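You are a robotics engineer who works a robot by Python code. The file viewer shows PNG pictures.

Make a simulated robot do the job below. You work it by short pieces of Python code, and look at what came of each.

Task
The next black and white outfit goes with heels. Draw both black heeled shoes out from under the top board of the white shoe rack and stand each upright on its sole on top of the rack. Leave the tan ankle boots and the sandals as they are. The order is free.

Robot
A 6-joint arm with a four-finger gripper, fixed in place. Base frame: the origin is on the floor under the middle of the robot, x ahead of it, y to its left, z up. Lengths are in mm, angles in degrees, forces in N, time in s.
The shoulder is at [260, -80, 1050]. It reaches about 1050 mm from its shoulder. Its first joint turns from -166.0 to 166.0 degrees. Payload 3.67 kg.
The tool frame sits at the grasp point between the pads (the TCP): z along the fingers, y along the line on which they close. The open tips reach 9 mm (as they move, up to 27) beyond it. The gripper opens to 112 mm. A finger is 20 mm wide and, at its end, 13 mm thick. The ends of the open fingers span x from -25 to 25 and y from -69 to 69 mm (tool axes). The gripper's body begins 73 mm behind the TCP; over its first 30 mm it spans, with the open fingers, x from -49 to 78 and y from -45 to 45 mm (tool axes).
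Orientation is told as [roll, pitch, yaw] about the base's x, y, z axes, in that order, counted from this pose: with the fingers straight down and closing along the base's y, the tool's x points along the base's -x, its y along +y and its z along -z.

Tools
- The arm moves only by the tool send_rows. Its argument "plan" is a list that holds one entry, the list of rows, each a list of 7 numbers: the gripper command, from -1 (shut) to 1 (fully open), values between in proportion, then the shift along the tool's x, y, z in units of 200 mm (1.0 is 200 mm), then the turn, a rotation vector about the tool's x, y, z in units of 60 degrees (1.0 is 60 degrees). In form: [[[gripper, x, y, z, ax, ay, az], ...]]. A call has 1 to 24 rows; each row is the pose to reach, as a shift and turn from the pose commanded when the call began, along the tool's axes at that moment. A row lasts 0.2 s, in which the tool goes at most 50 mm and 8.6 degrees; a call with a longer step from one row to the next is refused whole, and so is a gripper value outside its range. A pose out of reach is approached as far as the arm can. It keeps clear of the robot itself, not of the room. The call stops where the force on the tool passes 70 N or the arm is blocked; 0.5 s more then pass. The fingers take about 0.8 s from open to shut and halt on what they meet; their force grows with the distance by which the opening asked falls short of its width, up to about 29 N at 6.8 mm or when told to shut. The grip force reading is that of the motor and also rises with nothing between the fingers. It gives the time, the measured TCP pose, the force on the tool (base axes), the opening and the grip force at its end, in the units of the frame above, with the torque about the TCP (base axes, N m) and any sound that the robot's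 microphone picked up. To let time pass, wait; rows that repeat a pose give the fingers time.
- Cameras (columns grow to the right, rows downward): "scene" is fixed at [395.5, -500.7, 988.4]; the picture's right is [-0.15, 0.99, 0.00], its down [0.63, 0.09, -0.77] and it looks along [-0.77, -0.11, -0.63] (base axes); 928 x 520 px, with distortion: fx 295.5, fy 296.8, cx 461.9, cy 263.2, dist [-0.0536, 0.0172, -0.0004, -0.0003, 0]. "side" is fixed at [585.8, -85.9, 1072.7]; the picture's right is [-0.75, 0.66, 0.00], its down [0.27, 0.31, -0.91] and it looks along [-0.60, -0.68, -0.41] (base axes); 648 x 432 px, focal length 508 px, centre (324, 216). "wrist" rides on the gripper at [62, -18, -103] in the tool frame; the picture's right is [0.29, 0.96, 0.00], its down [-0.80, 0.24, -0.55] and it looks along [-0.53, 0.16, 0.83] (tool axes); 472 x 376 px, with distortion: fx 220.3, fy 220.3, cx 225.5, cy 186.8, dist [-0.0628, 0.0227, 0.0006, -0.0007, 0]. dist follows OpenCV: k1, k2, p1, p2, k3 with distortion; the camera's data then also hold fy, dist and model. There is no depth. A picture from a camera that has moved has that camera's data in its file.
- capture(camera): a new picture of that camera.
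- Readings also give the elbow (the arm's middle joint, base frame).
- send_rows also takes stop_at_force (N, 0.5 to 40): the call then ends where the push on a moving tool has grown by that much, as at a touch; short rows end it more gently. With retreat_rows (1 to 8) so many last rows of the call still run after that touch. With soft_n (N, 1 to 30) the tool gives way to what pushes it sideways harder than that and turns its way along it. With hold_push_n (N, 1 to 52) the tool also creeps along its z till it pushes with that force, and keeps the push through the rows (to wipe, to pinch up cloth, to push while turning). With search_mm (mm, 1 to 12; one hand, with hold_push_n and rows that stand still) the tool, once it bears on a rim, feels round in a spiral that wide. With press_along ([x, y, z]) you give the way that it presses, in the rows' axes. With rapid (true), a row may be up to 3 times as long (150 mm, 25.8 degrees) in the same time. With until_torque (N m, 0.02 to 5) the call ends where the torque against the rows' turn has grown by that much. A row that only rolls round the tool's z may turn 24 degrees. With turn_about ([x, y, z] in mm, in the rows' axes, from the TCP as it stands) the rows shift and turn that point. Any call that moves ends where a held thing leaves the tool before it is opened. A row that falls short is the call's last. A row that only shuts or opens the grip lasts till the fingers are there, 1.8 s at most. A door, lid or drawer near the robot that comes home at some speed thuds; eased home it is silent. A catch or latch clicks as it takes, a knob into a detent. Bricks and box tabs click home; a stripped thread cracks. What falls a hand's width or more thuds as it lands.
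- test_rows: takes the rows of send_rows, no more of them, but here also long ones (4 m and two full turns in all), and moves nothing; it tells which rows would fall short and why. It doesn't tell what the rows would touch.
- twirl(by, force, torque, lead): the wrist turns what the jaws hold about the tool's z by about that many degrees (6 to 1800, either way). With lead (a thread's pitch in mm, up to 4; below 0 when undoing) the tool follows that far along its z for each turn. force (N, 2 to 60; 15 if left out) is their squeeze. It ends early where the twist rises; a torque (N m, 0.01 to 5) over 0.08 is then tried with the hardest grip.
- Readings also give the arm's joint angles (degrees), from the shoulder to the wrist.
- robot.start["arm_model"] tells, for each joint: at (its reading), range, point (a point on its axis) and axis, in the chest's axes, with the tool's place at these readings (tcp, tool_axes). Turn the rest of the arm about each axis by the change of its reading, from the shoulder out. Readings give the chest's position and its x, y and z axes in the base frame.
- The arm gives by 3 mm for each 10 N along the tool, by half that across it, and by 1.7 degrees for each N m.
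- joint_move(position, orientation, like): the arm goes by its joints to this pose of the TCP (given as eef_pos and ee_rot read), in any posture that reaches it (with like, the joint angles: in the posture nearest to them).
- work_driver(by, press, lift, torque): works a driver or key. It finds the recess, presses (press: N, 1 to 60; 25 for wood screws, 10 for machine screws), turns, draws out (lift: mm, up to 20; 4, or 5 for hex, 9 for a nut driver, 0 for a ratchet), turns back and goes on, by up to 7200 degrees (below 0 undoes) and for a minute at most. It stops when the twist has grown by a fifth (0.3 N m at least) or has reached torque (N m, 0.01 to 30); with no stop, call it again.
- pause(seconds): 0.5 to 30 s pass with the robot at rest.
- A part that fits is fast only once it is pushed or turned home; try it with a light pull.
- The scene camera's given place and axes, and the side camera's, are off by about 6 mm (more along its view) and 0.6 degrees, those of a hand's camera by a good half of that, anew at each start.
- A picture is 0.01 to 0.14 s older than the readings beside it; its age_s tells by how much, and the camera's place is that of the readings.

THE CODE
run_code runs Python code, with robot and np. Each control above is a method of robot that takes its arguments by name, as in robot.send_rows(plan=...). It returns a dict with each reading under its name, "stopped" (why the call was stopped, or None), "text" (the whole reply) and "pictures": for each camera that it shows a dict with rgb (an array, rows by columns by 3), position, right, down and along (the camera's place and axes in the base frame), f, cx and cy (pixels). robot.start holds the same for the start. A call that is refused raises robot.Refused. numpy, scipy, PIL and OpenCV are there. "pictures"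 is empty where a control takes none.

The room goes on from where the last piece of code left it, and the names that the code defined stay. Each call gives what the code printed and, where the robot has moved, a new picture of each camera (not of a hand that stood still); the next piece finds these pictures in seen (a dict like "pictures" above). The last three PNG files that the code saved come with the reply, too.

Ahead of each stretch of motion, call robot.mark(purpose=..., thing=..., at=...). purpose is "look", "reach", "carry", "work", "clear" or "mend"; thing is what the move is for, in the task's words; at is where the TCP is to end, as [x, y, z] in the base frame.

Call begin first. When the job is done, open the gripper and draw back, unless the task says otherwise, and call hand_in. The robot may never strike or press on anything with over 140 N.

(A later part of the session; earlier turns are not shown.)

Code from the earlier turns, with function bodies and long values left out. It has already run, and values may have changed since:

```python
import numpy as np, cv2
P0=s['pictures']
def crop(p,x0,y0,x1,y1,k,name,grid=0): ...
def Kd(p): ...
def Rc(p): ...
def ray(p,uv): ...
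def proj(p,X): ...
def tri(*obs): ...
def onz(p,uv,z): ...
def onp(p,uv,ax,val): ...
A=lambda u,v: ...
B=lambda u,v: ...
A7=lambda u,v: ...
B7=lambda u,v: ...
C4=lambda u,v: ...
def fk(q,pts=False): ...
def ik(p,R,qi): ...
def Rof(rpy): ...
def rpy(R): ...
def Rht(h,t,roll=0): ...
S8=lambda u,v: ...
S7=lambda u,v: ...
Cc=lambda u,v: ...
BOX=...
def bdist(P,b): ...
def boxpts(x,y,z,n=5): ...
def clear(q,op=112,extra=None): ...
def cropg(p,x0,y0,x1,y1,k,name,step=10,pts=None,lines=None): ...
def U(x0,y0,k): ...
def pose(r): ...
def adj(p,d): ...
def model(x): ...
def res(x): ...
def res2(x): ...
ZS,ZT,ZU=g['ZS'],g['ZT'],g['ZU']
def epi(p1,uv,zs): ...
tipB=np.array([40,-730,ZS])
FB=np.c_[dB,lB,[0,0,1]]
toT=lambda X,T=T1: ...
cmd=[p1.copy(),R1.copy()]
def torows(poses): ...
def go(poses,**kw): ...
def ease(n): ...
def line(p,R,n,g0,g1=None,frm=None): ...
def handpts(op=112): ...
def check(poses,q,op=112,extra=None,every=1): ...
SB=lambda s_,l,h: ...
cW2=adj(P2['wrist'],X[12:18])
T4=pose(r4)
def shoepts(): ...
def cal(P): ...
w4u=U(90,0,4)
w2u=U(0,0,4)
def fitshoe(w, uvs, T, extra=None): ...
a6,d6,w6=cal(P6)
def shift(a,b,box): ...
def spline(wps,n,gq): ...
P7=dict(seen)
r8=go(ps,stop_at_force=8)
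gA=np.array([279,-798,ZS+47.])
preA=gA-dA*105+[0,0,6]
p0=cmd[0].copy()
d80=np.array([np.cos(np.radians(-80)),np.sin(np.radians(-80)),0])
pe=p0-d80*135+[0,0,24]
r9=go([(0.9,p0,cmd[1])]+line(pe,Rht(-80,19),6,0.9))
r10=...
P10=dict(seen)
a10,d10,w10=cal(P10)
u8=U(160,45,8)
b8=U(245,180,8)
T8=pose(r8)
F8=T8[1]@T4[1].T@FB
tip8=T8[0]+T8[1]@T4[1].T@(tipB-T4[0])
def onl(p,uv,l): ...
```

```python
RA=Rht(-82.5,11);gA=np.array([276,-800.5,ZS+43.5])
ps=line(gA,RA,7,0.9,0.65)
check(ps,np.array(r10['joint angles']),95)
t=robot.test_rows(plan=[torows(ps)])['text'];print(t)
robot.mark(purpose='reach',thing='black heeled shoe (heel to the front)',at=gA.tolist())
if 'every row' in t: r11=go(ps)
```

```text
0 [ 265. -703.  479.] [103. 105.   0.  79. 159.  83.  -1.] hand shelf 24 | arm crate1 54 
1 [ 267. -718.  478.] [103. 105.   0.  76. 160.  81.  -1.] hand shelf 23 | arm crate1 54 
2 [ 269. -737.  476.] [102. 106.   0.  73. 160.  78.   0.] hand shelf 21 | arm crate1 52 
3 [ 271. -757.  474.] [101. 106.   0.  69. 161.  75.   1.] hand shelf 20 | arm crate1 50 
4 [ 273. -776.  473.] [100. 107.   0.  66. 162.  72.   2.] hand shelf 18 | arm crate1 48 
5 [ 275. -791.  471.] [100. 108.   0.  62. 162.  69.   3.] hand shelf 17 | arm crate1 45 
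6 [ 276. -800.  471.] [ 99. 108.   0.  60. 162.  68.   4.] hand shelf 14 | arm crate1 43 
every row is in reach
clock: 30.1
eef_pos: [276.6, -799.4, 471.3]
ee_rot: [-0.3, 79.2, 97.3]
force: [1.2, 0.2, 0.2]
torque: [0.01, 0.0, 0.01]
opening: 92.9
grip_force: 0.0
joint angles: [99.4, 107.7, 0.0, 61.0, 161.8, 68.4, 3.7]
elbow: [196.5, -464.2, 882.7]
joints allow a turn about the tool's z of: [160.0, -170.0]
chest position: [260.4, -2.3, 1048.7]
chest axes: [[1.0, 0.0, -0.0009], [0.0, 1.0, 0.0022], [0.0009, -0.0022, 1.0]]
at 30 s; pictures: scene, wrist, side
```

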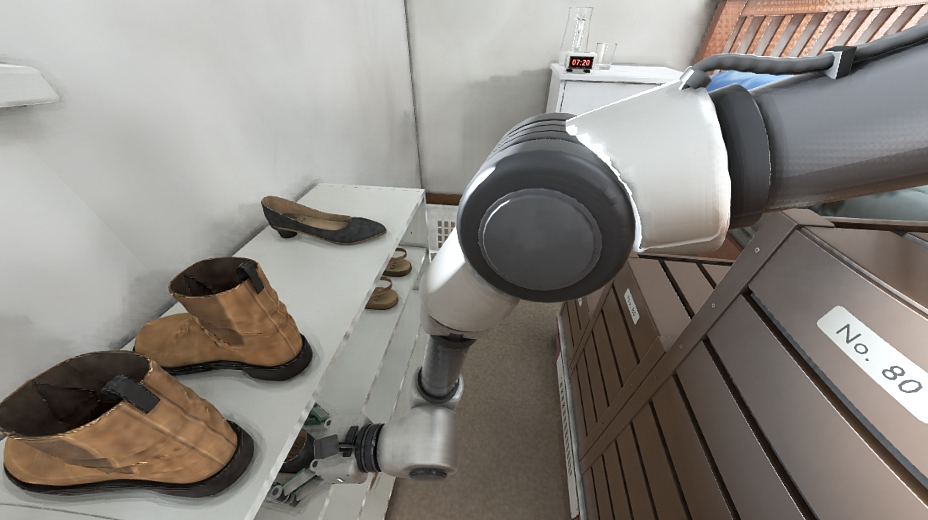

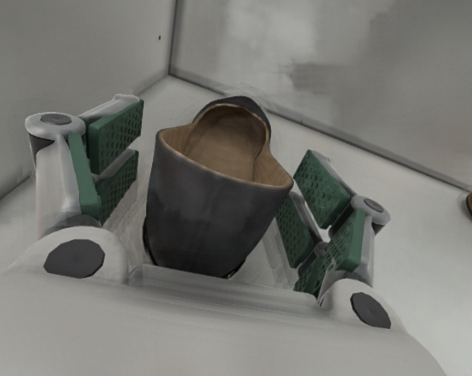

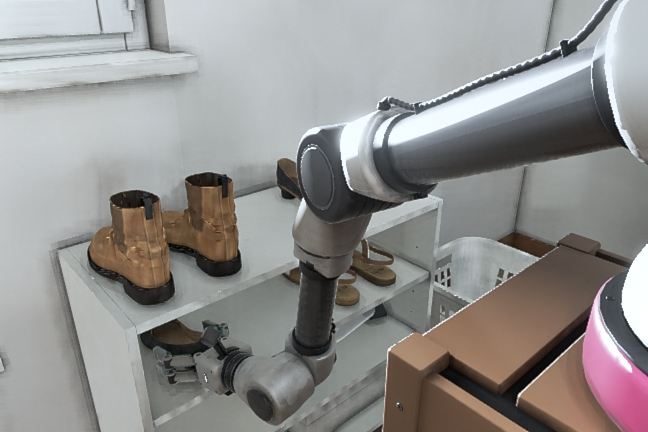

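```python
P11=dict(seen)
pg=cmd[0].copy()
r12=go([(0.3,pg,RA),(0.0,pg,RA),(-1,pg,RA),(-1,pg,RA)])
```

```text
clock: 32.1
eef_pos: [276.7, -799.4, 471.6]
ee_rot: [-0.6, 78.8, 97.0]
force: [-0.8, 1.0, 0.7]
mean force: [-0.05, -0.24, -0.05]
torque: [0.07, -0.03, 0.03]
opening: 58.7
grip_force: 28.7
joint angles: [99.4, 107.6, 0.0, 61.2, 161.9, 68.4, 3.7]
elbow: [195.4, -466.1, 881.9]
joints allow a turn about the tool's z of: [160.0, -170.0]
chest position: [260.4, -2.4, 1048.7]
chest axes: [[1.0, 0.0, -0.0009], [0.0, 1.0, 0.0023], [0.0009, -0.0023, 1.0]]
at 32 s; pictures: scene, wrist, side
```

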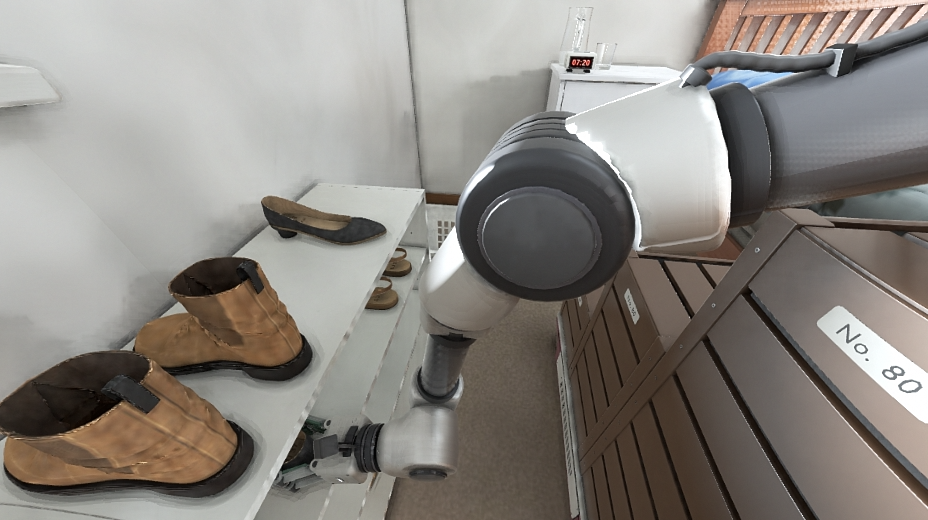

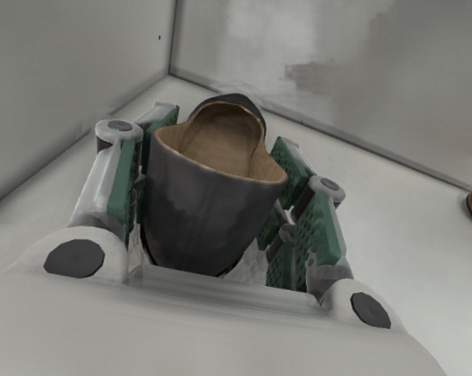

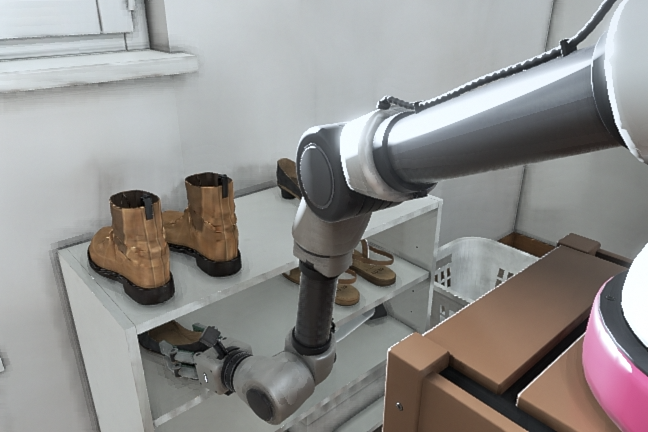

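```python
P12=dict(seen);T12=pose(r12)
FA=np.c_[[0,1.,0],[-1,0,0],[0,0,1]];tipA=np.array([283,-992,ZS])
shA=((shoepts()*[1.02,1,1])@FA.T+tipA-T12[0])@T12[1]
pg=cmd[0].copy()
ps=[(-1,pg+np.array([-0.1*a,a,b]),RA) for a,b in[(0,3),(7,7),(22,11),(45,17),(68,24),(84,29),(90,31)]]
check(ps,np.array(r12['joint angles']),59,shA)
robot.mark(purpose='carry',thing='black heeled shoe (heel to the front)',at=[35,-808,ZT+44.6])
r13=go(ps)
print(shift(P12['wrist']['rgb'],robot.capture(camera='wrist')['pictures']['wrist']['rgb'],(160,100,280,200)))
```

```text
0 [ 276. -800.  474.] [ 99. 108.   0.  61. 162.  68.   4.] hand shelf 17 | arm crate1 45 | shoe shelf 2 
1 [ 275. -794.  478.] [100. 107.   0.  63. 162.  69.   3.] hand shelf 21 | arm crate1 49 | shoe shelf 6 
2 [ 274. -778.  482.] [100. 106.   0.  67. 162.  72.   2.] hand shelf 25 | arm crate1 53 | shoe shelf 10 
3 [ 272. -756.  488.] [101. 104.   0.  73. 161.  76.   1.] hand shelf 31 | arm crate1 59 | shoe shelf 16 
4 [ 269. -732.  495.] [102. 103.   0.  78. 161.  80.  -0.] hand shelf 38 | arm crate1 64 | shoe shelf 23 
5 [ 268. -716.  500.] [102. 102.   0.  81. 160.  82.  -1.] hand shelf 43 | arm crate1 66 | shoe shelf 28 
6 [ 267. -710.  502.] [103. 102.   0.  82. 160.  83.  -1.] hand shelf 45 | arm crate1 67 | shoe shelf 30 
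clock: 33.8
eef_pos: [267.1, -711.8, 503.3]
ee_rot: [-0.5, 78.7, 97.3]
force: [-0.6, 0.9, -2.1]
torque: [0.16, 0.03, 0.02]
opening: 58.7
grip_force: 28.5
joint angles: [102.8, 101.3, 0.0, 83.0, 159.7, 82.8, -1.4]
elbow: [170.0, -480.8, 926.7]
joints allow a turn about the tool's z of: [170.0, -170.0]
chest position: [260.4, -2.3, 1048.7]
chest axes: [[1.0, 0.0, -0.0009], [0.0, 1.0, 0.0022], [0.0009, -0.0022, 1.0]]
((-0.05872175249017175, -0.07975960523796033), 0.8970572970708212)
at 34 s; pictures: scene, wrist, side
```

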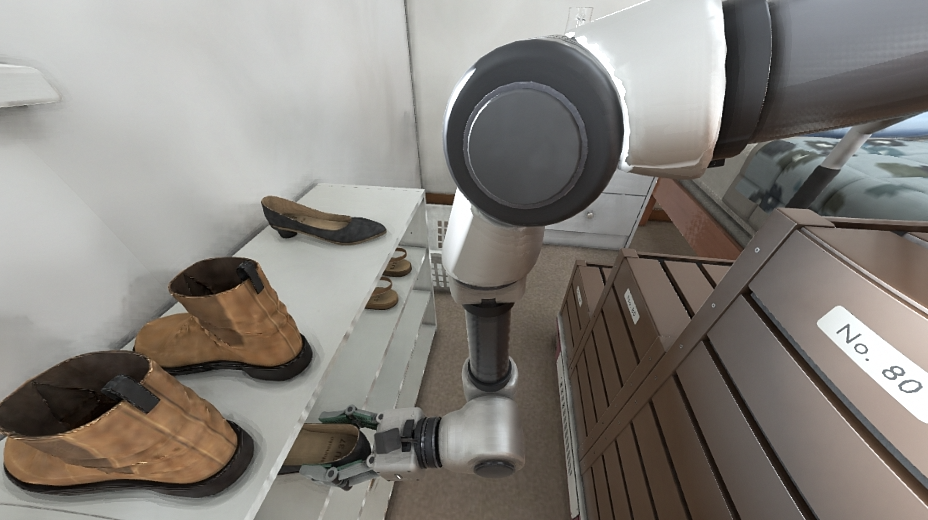

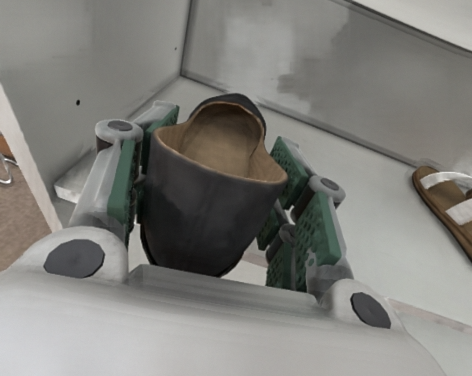

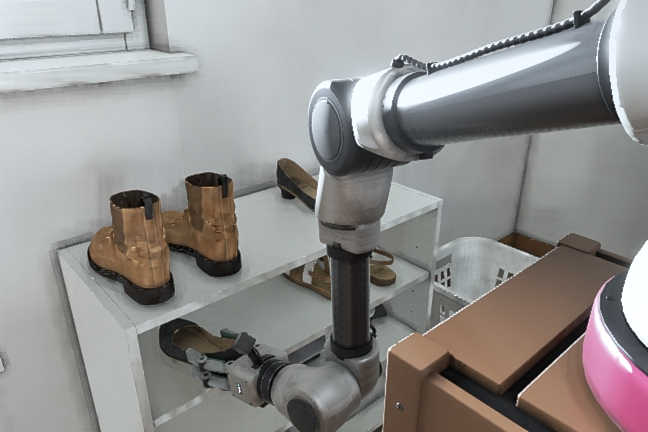

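```python
BOX['boot1']=([300,-1020,ZT],[400,-742,815]);BOX['boot2']=([172,-1020,ZT],[280,-742,815]);BOX['shoeB']=([-140,-995,ZT],[-48,-742,ZT+90])
wp=[(*cmd[0],-82.5,11),(228,-645,508,-71,11),(145,-575,520,-52,11),(65,-540,555,-41,11),(10,-535,635,-40,11),(-2,-560,700,-46,11),(8,-660,712,-62,11),(26,-765,700,-72,11),(35,-805,680,-74,11)]
ps=spline(wp,24,-1)
q=check(ps,np.array(r13['joint angles']),59,shA)
print(np.linalg.norm(np.diff([p for _,p,_ in ps],axis=0),axis=1))
print(robot.test_rows(plan=[torows(ps)])['text'])
E=shA@ps[-1][2].T+ps[-1][1];print(E.min(0),E.max(0))
```

```text
0 [ 263. -702.  502.] [104. 102.   0.  83. 158.  83.  -2.] hand shelf 46 | arm crate1 67 | shoe shelf 31 
1 [ 255. -686.  504.] [107. 102.   0.  84. 152.  84.  -3.] hand shelf 48 | arm crate1 66 | shoe shelf 32 
2 [ 241. -662.  506.] [111. 102.   0.  85. 144.  84.  -4.] hand shelf 57 | arm crate1 65 | shoe shelf 35 
3 [ 222. -637.  509.] [117. 101.   0.  85. 133.  83.  -5.] hand shelf 73 | arm crate1 64 | shoe shelf 38 
4 [ 200. -615.  512.] [122. 101.   0.  83. 122.  81.  -4.] hand shelf 89 | arm crate1 64 | shoe shelf 41 
5 [ 176. -596.  515.] [127. 100.   0.  81. 112.  79.  -1.] hand crate2 84 | arm crate1 64 | shoe shelf 44 
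6 [ 150. -578.  519.] [131.  99.   0.  78. 102.  79.   2.] hand crate2 77 | arm crate1 67 | shoe shelf 49 
7 [ 123. -563.  526.] [134.  98.   0.  75.  93.  79.   6.] hand crate2 72 | arm crate2 67 | shoe shelf 59 
8 [  95. -549.  537.] [136.  97.   0.  73.  86.  80.  10.] hand crate2 70 | arm crate2 65 | shoe shelf 75 
9 [  67. -540.  553.] [139.  95.   0.  71.  80.  81.  14.] hand crate2 69 | arm crate2 65 | shoe top 78 
10 [  42. -537.  578.] [140.  92.   0.  72.  77.  82.  16.] hand crate2 68 | arm crate2 64 | shoe top 61 
11 [  22. -536.  607.] [142.  89.   0.  73.  76.  83.  18.] hand crate2 72 | arm crate2 67 | shoe top 45 
12 [   9. -535.  639.] [143.  85.   0.  76.  75.  84.  19.] hand crate2 83 | arm crate2 76 | shoe top 37 
13 [   2. -543.  672.] [143.  81.   0.  79.  76.  83.  20.] hand crate2 100 | arm crate2 90 | shoe top 30 
14 [  -2. -559.  700.] [142.  77.   0.  83.  80.  82.  20.] hand crate2 114 | arm crate2 107 | shoe top 42 
15 [  -0. -589.  707.] [141.  76.   0.  85.  87.  79.  20.] hand top 103 | arm crate2 120 | shoe top 44 
16 [   3. -621.  710.] [138.  75.   0.  85.  94.  77.  20.] hand shoeB 82 | arm crate2 137 | shoe top 48 
17 [   7. -653.  712.] [136.  75.   0.  86. 101.  75.  19.] hand shoeB 56 | arm crate1 151 | shoe top 49 
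18 [  12. -686.  711.] [133.  75.   0.  85. 107.  72.  20.] hand shoeB 35 | arm crate1 151 | shoe top 48 
19 [  17. -719.  708.] [131.  76.   0.  83. 112.  70.  20.] hand shoeB 21 | arm crate1 149 | shoe top 45 
20 [  23. -752.  703.] [128.  77.   0.  80. 117.  67.  20.] hand shoeB 13 | arm crate1 146 | shoe top 39 
21 [  29. -780.  695.] [126.  79.   0.  76. 121.  65.  21.] hand shoeB 17 | arm shoeB 122 | shoe top 31 
22 [  33. -797.  685.] [124.  81.   0.  73. 122.  64.  22.] hand shoeB 17 | arm shoeB 105 | shoe top 22 
23 [  35. -805.  680.] [124.  82.   0.  71. 123.  63.  22.] hand shoeB 17 | arm shoeB 97 | shoe top 17 
[18.5 27.5 31.5 31.  31.  31.5 32.1 32.7 33.9 35.  35.1 35.  34.5 32.5 30.8 31.7 32.4 33.2 33.7 34.1 29.6 19.9 10. ]
every row is in reach
[   9.8 -995.9  635.2] [  98.8 -745.   725.2]
at 34 s; pictures: scene, wrist, side
```

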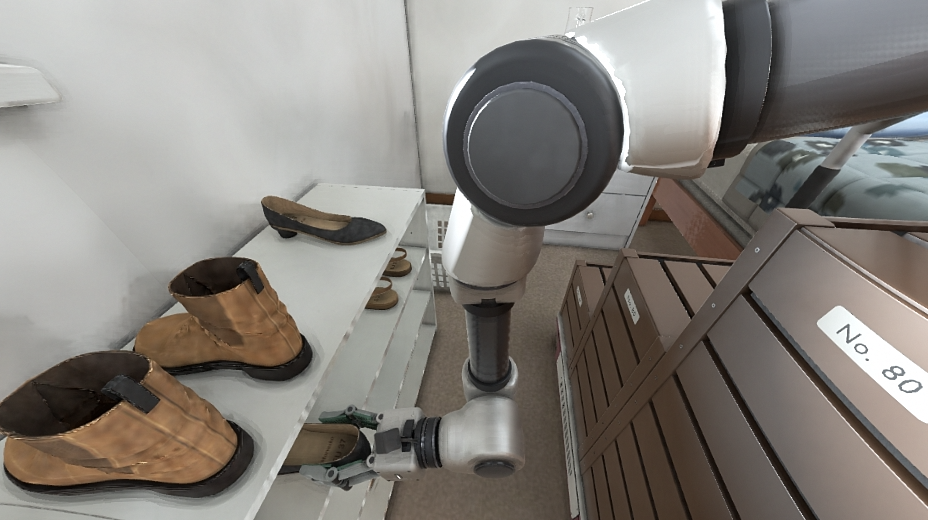

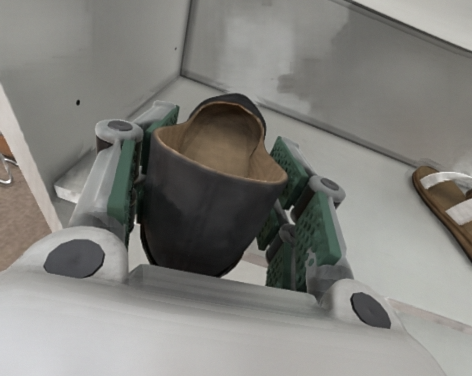

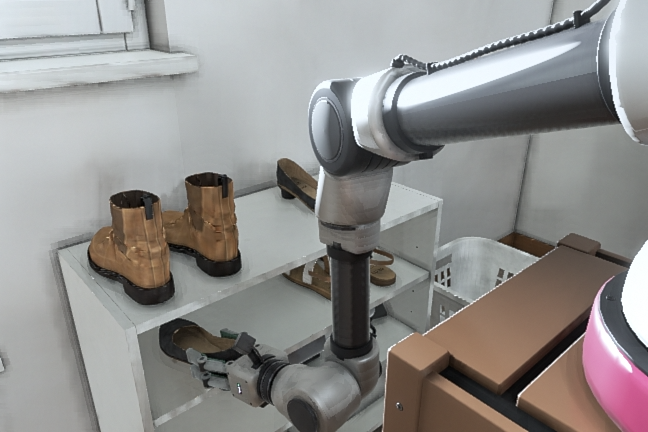

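```python
wp[-1]=(40,-805,678,-74,11);wp[-2]=(30,-765,700,-72,11)
ps=spline(wp,24,-1)
robot.mark(purpose='carry',thing='black heeled shoe (heel to the front)',at=[40,-805,ZT+44.6])
r14=go(ps)
print(shift(P12['wrist']['rgb'],robot.capture(camera='wrist')['pictures']['wrist']['rgb'],(160,100,280,200)))
```

```text
clock: 39.1
eef_pos: [39.4, -804.2, 678.5]
ee_rot: [-0.6, 78.8, 105.5]
force: [0.4, 0.3, -1.6]
torque: [0.14, 0.02, 0.01]
opening: 58.7
grip_force: 28.3
joint angles: [123.5, 81.6, 0.0, 72.4, 122.9, 63.2, 22.2]
elbow: [25.4, -435.5, 1070.9]
joints allow a turn about the tool's z of: [150.0, -190.0]
chest position: [260.0, -2.4, 1048.8]
chest axes: [[1.0, 0.0001, -0.0006], [-0.0001, 1.0, 0.0023], [0.0006, -0.0023, 1.0]]
((-0.04997032801350798, -0.450881219545721), 0.8047720808982849)
at 39 s; pictures: scene, wrist, side
```

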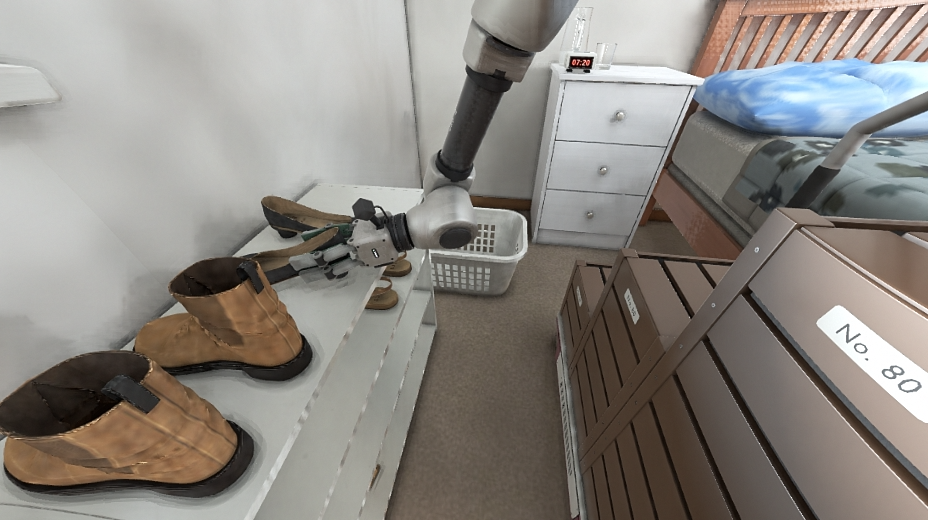

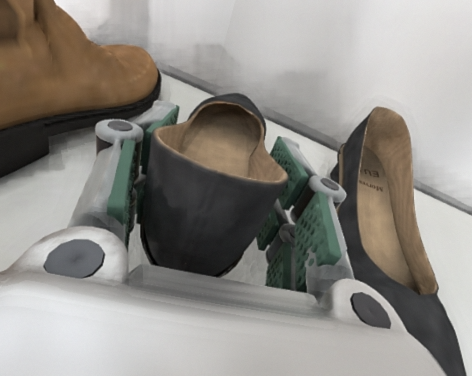

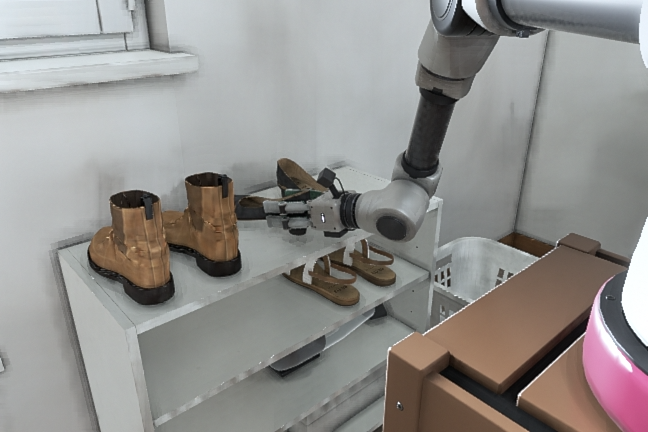

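```python
ps=line((40,-805,ZT+43.5),cmd[1],5,-1)
r15=go(ps,stop_at_force=6)
```

```text
clock: 40.4
eef_pos: [38.4, -804.1, 662.1]
ee_rot: [-0.3, 79.0, 105.4]
force: [0.0, -0.2, -1.8]
torque: [0.1, -0.02, -0.02]
opening: 58.7
grip_force: 28.1
joint angles: [123.5, 83.8, 0.0, 70.4, 123.6, 63.4, 21.7]
elbow: [25.7, -434.4, 1058.7]
joints allow a turn about the tool's z of: [150.0, -190.0]
chest position: [260.0, -2.4, 1048.8]
chest axes: [[1.0, 0.0, -0.0006], [0.0, 1.0, 0.0023], [0.0006, -0.0023, 1.0]]
at 40 s; pictures: scene, wrist, side
```

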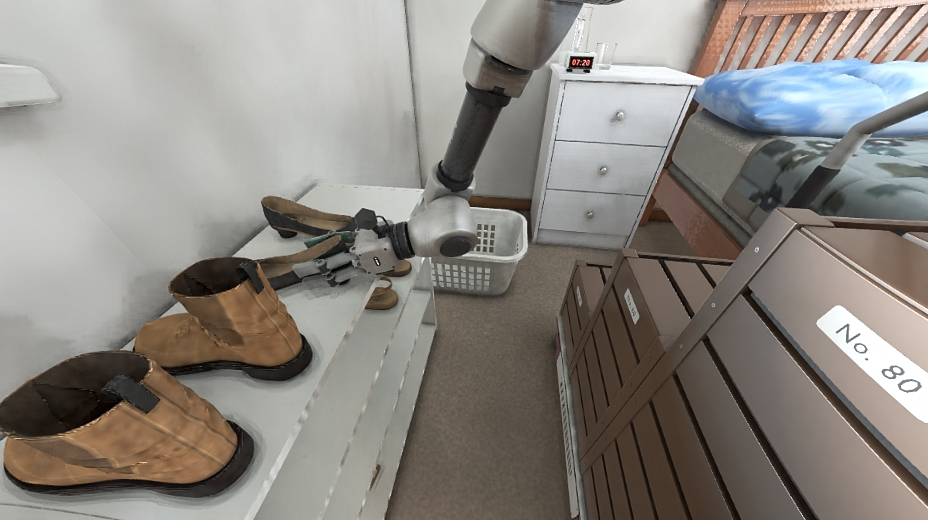

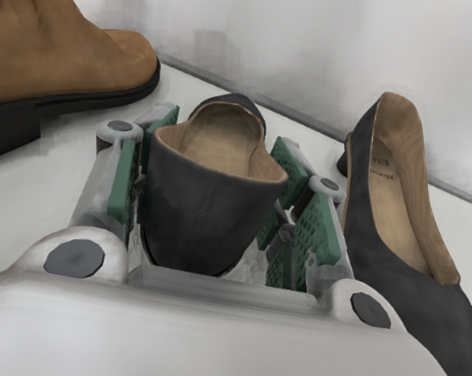

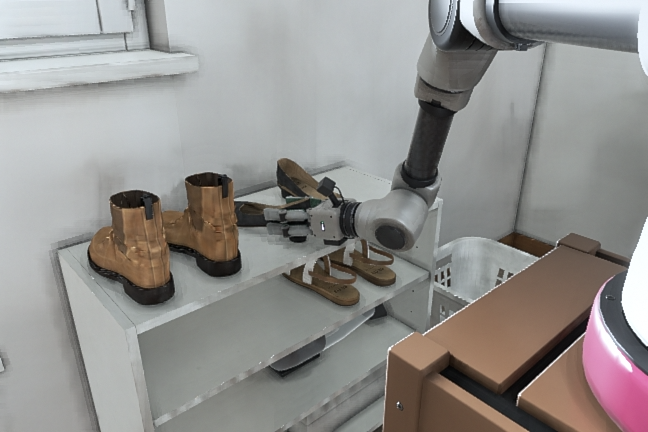

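```python
ps=line(cmd[0]+[0,0,-3],cmd[1],3,-1)
r16=go(ps,stop_at_force=4)
```

```text
clock: 41.5
eef_pos: [38.7, -804.3, 662.0]
ee_rot: [-0.5, 79.1, 105.3]
force: [0.3, 0.3, -1.5]
torque: [-0.03, -0.07, 0.03]
opening: 58.7
grip_force: 28.3
joint angles: [123.5, 83.9, 0.0, 70.4, 123.7, 63.5, 21.6]
elbow: [23.0, -432.9, 1056.5]
joints allow a turn about the tool's z of: [150.0, -190.0]
chest position: [260.0, -2.4, 1048.8]
chest axes: [[1.0, 0.0, -0.0006], [0.0, 1.0, 0.0023], [0.0006, -0.0023, 1.0]]
stopped in row 3: the force on the tool changed by as much as was asked; the commanded pose now lies on the row's line, as far along as the tool got
at 42 s; pictures: scene, wrist, side
```

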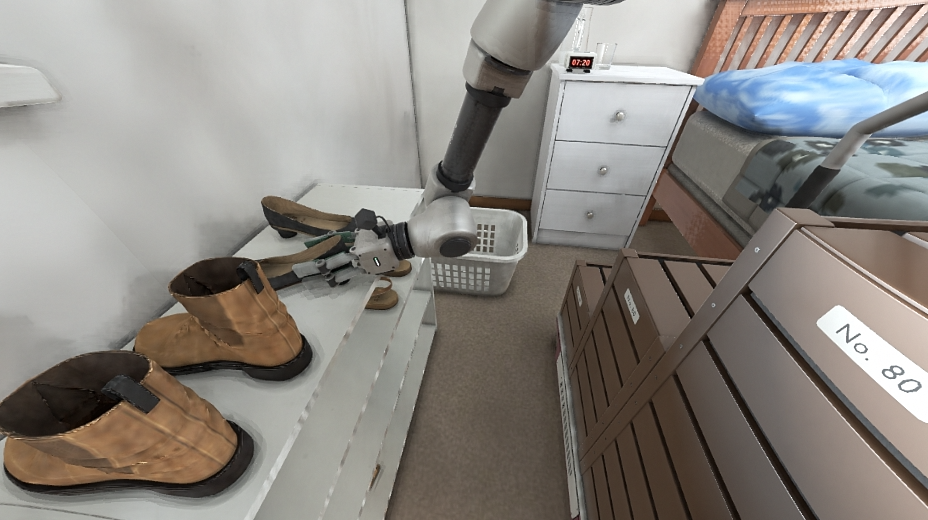

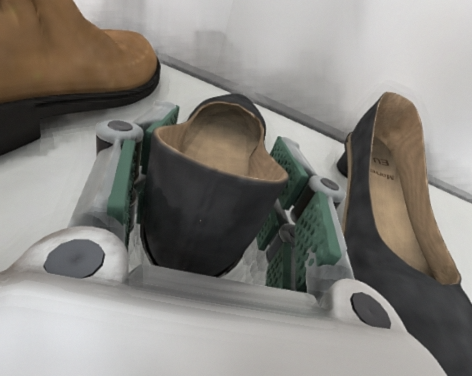

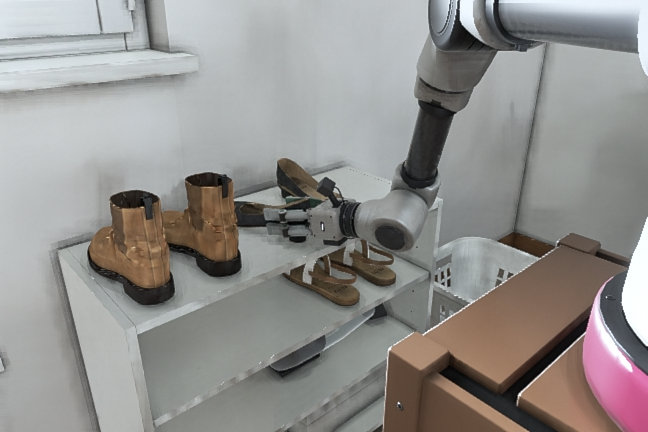

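```python
p0=cmd[0].copy();R0=cmd[1].copy();d=np.array([np.cos(np.radians(-79)),np.sin(np.radians(-79)),0])
pe=p0-d*185+[0,0,55]
ps=[(0.65,p0,R0)]+[(0.65+0.35*max(0,(u-.55)/.45),p0-d*185*u+np.array([0,0,55*u**1.5]),R0) for u in ease(8)]
check(ps,np.array(r16['joint angles']),93)
robot.mark(purpose='clear',thing='black heeled shoe (heel to the front)',at=pe.tolist())
r17=go(ps)
```

```text
0 [  39. -804.  662.] [123.  84.   0.  70. 124.  63.  22.] hand shoeB 9 | arm top 96 
1 [  36. -791.  663.] [124.  84.   0.  72. 123.  64.  21.] hand shoeB 6 | arm top 108 
2 [  32. -770.  667.] [126.  82.   0.  76. 123.  66.  19.] hand shoeB 2 | arm top 128 
3 [  27. -743.  673.] [128.  81.   0.  81. 122.  68.  16.] hand shoeB 3 | arm crate1 138 
4 [  21. -713.  681.] [130.  79.   0.  85. 120.  71.  14.] hand shoeB 15 | arm crate1 142 
5 [  15. -684.  692.] [133.  77.   0.  90. 118.  72.  12.] hand shoeB 24 | arm crate1 147 
6 [  10. -657.  702.] [135.  75.   0.  94. 117.  74.  10.] hand shoeB 50 | arm crate2 138 
7 [   6. -636.  711.] [137.  74.   0.  97. 115.  75.   9.] hand shoeB 72 | arm crate2 125 
8 [   3. -623.  717.] [139.  73.   0.  99. 114.  75.   8.] hand shoeB 86 | arm crate2 118 
clock: 44.2
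eef_pos: [1.9, -623.8, 720.4]
ee_rot: [-1.0, 79.1, 105.0]
force: [-0.4, -0.3, -0.2]
torque: [0.01, -0.01, 0.01]
opening: 111.6
grip_force: 0.0
joint angles: [138.7, 72.4, 0.0, 98.7, 113.6, 75.5, 8.5]
elbow: [-53.9, -354.6, 1139.9]
joints allow a turn about the tool's z of: [160.0, -180.0]
chest position: [259.9, -1.8, 1048.8]
chest axes: [[1.0, 0.0, -0.0005], [0.0, 1.0, 0.0017], [0.0005, -0.0017, 1.0]]
at 44 s; pictures: scene, wrist, side
```

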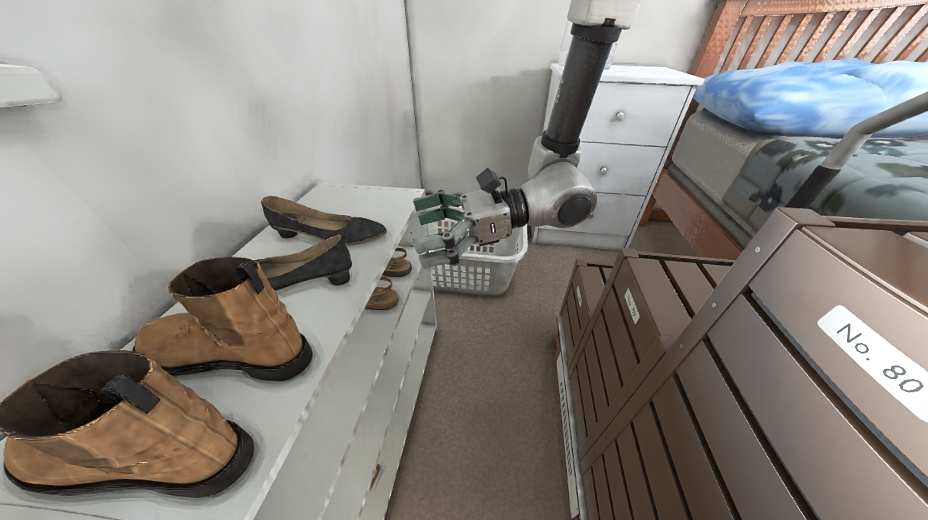

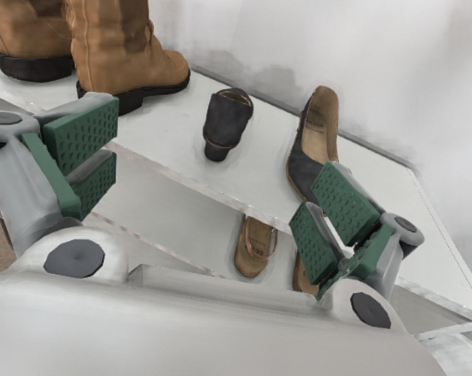

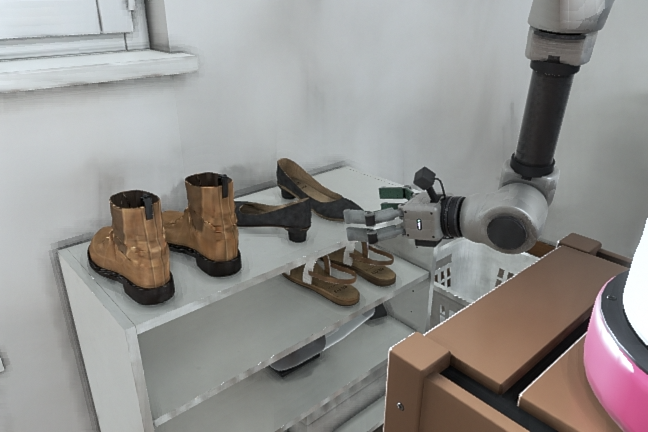

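```python
for nm,bx in dict(boot1=(85,185,180,305),boot2=(175,170,242,280),sandals=(290,255,400,310),brush=(265,345,330,380)).items():
    print(nm,shift(P0['side']['rgb'],seen['side']['rgb'],bx))
print('first shoe',shift(P10['scene']['rgb'],seen['scene']['rgb'],(255,190,390,236)))
cropg(seen['side'],150,140,450,320,4,'a.png',20)
cropg(seen['scene'],215,175,435,320,5,'b.png',20)
```

```text
boot1 ((-0.004352713742186154, 0.01094056928870657), 1.0065058377054004)
boot2 ((-0.04758753440795971, -0.060581425215765705), 0.9267024300716541)
sandals ((-0.055271859732251016, 0.057594161656851384), 0.9820081453853183)
brush ((0.227394904278583, -0.057551719749888264), 0.973203761710061)
first shoe ((0.6470561241341954, 0.0008599401161681897), 0.9678852803913164)
at 44 s; pictures: a.png, b.png
```

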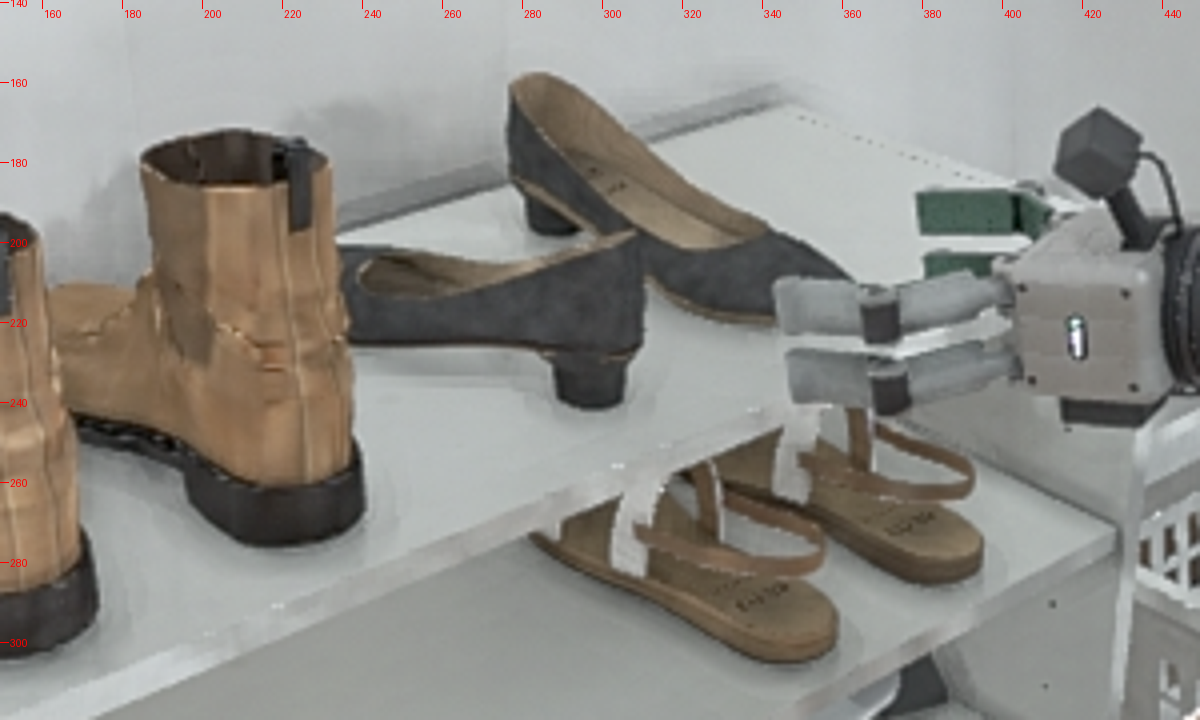

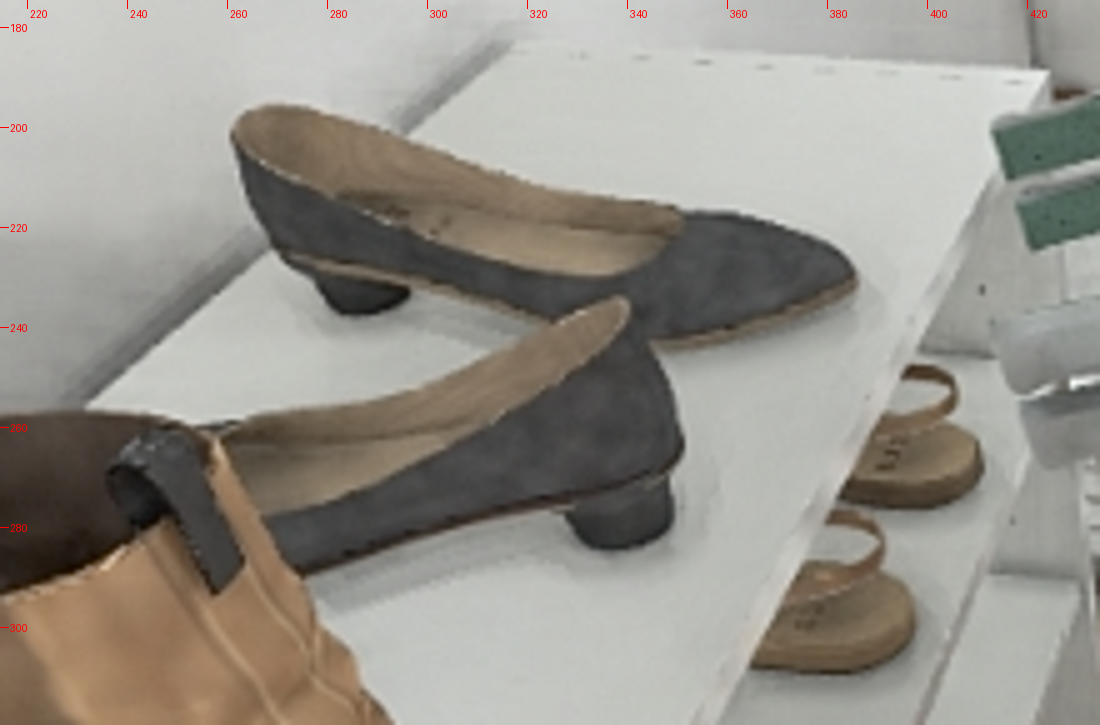

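Request:
hand_in()

```text
Handed in.
```

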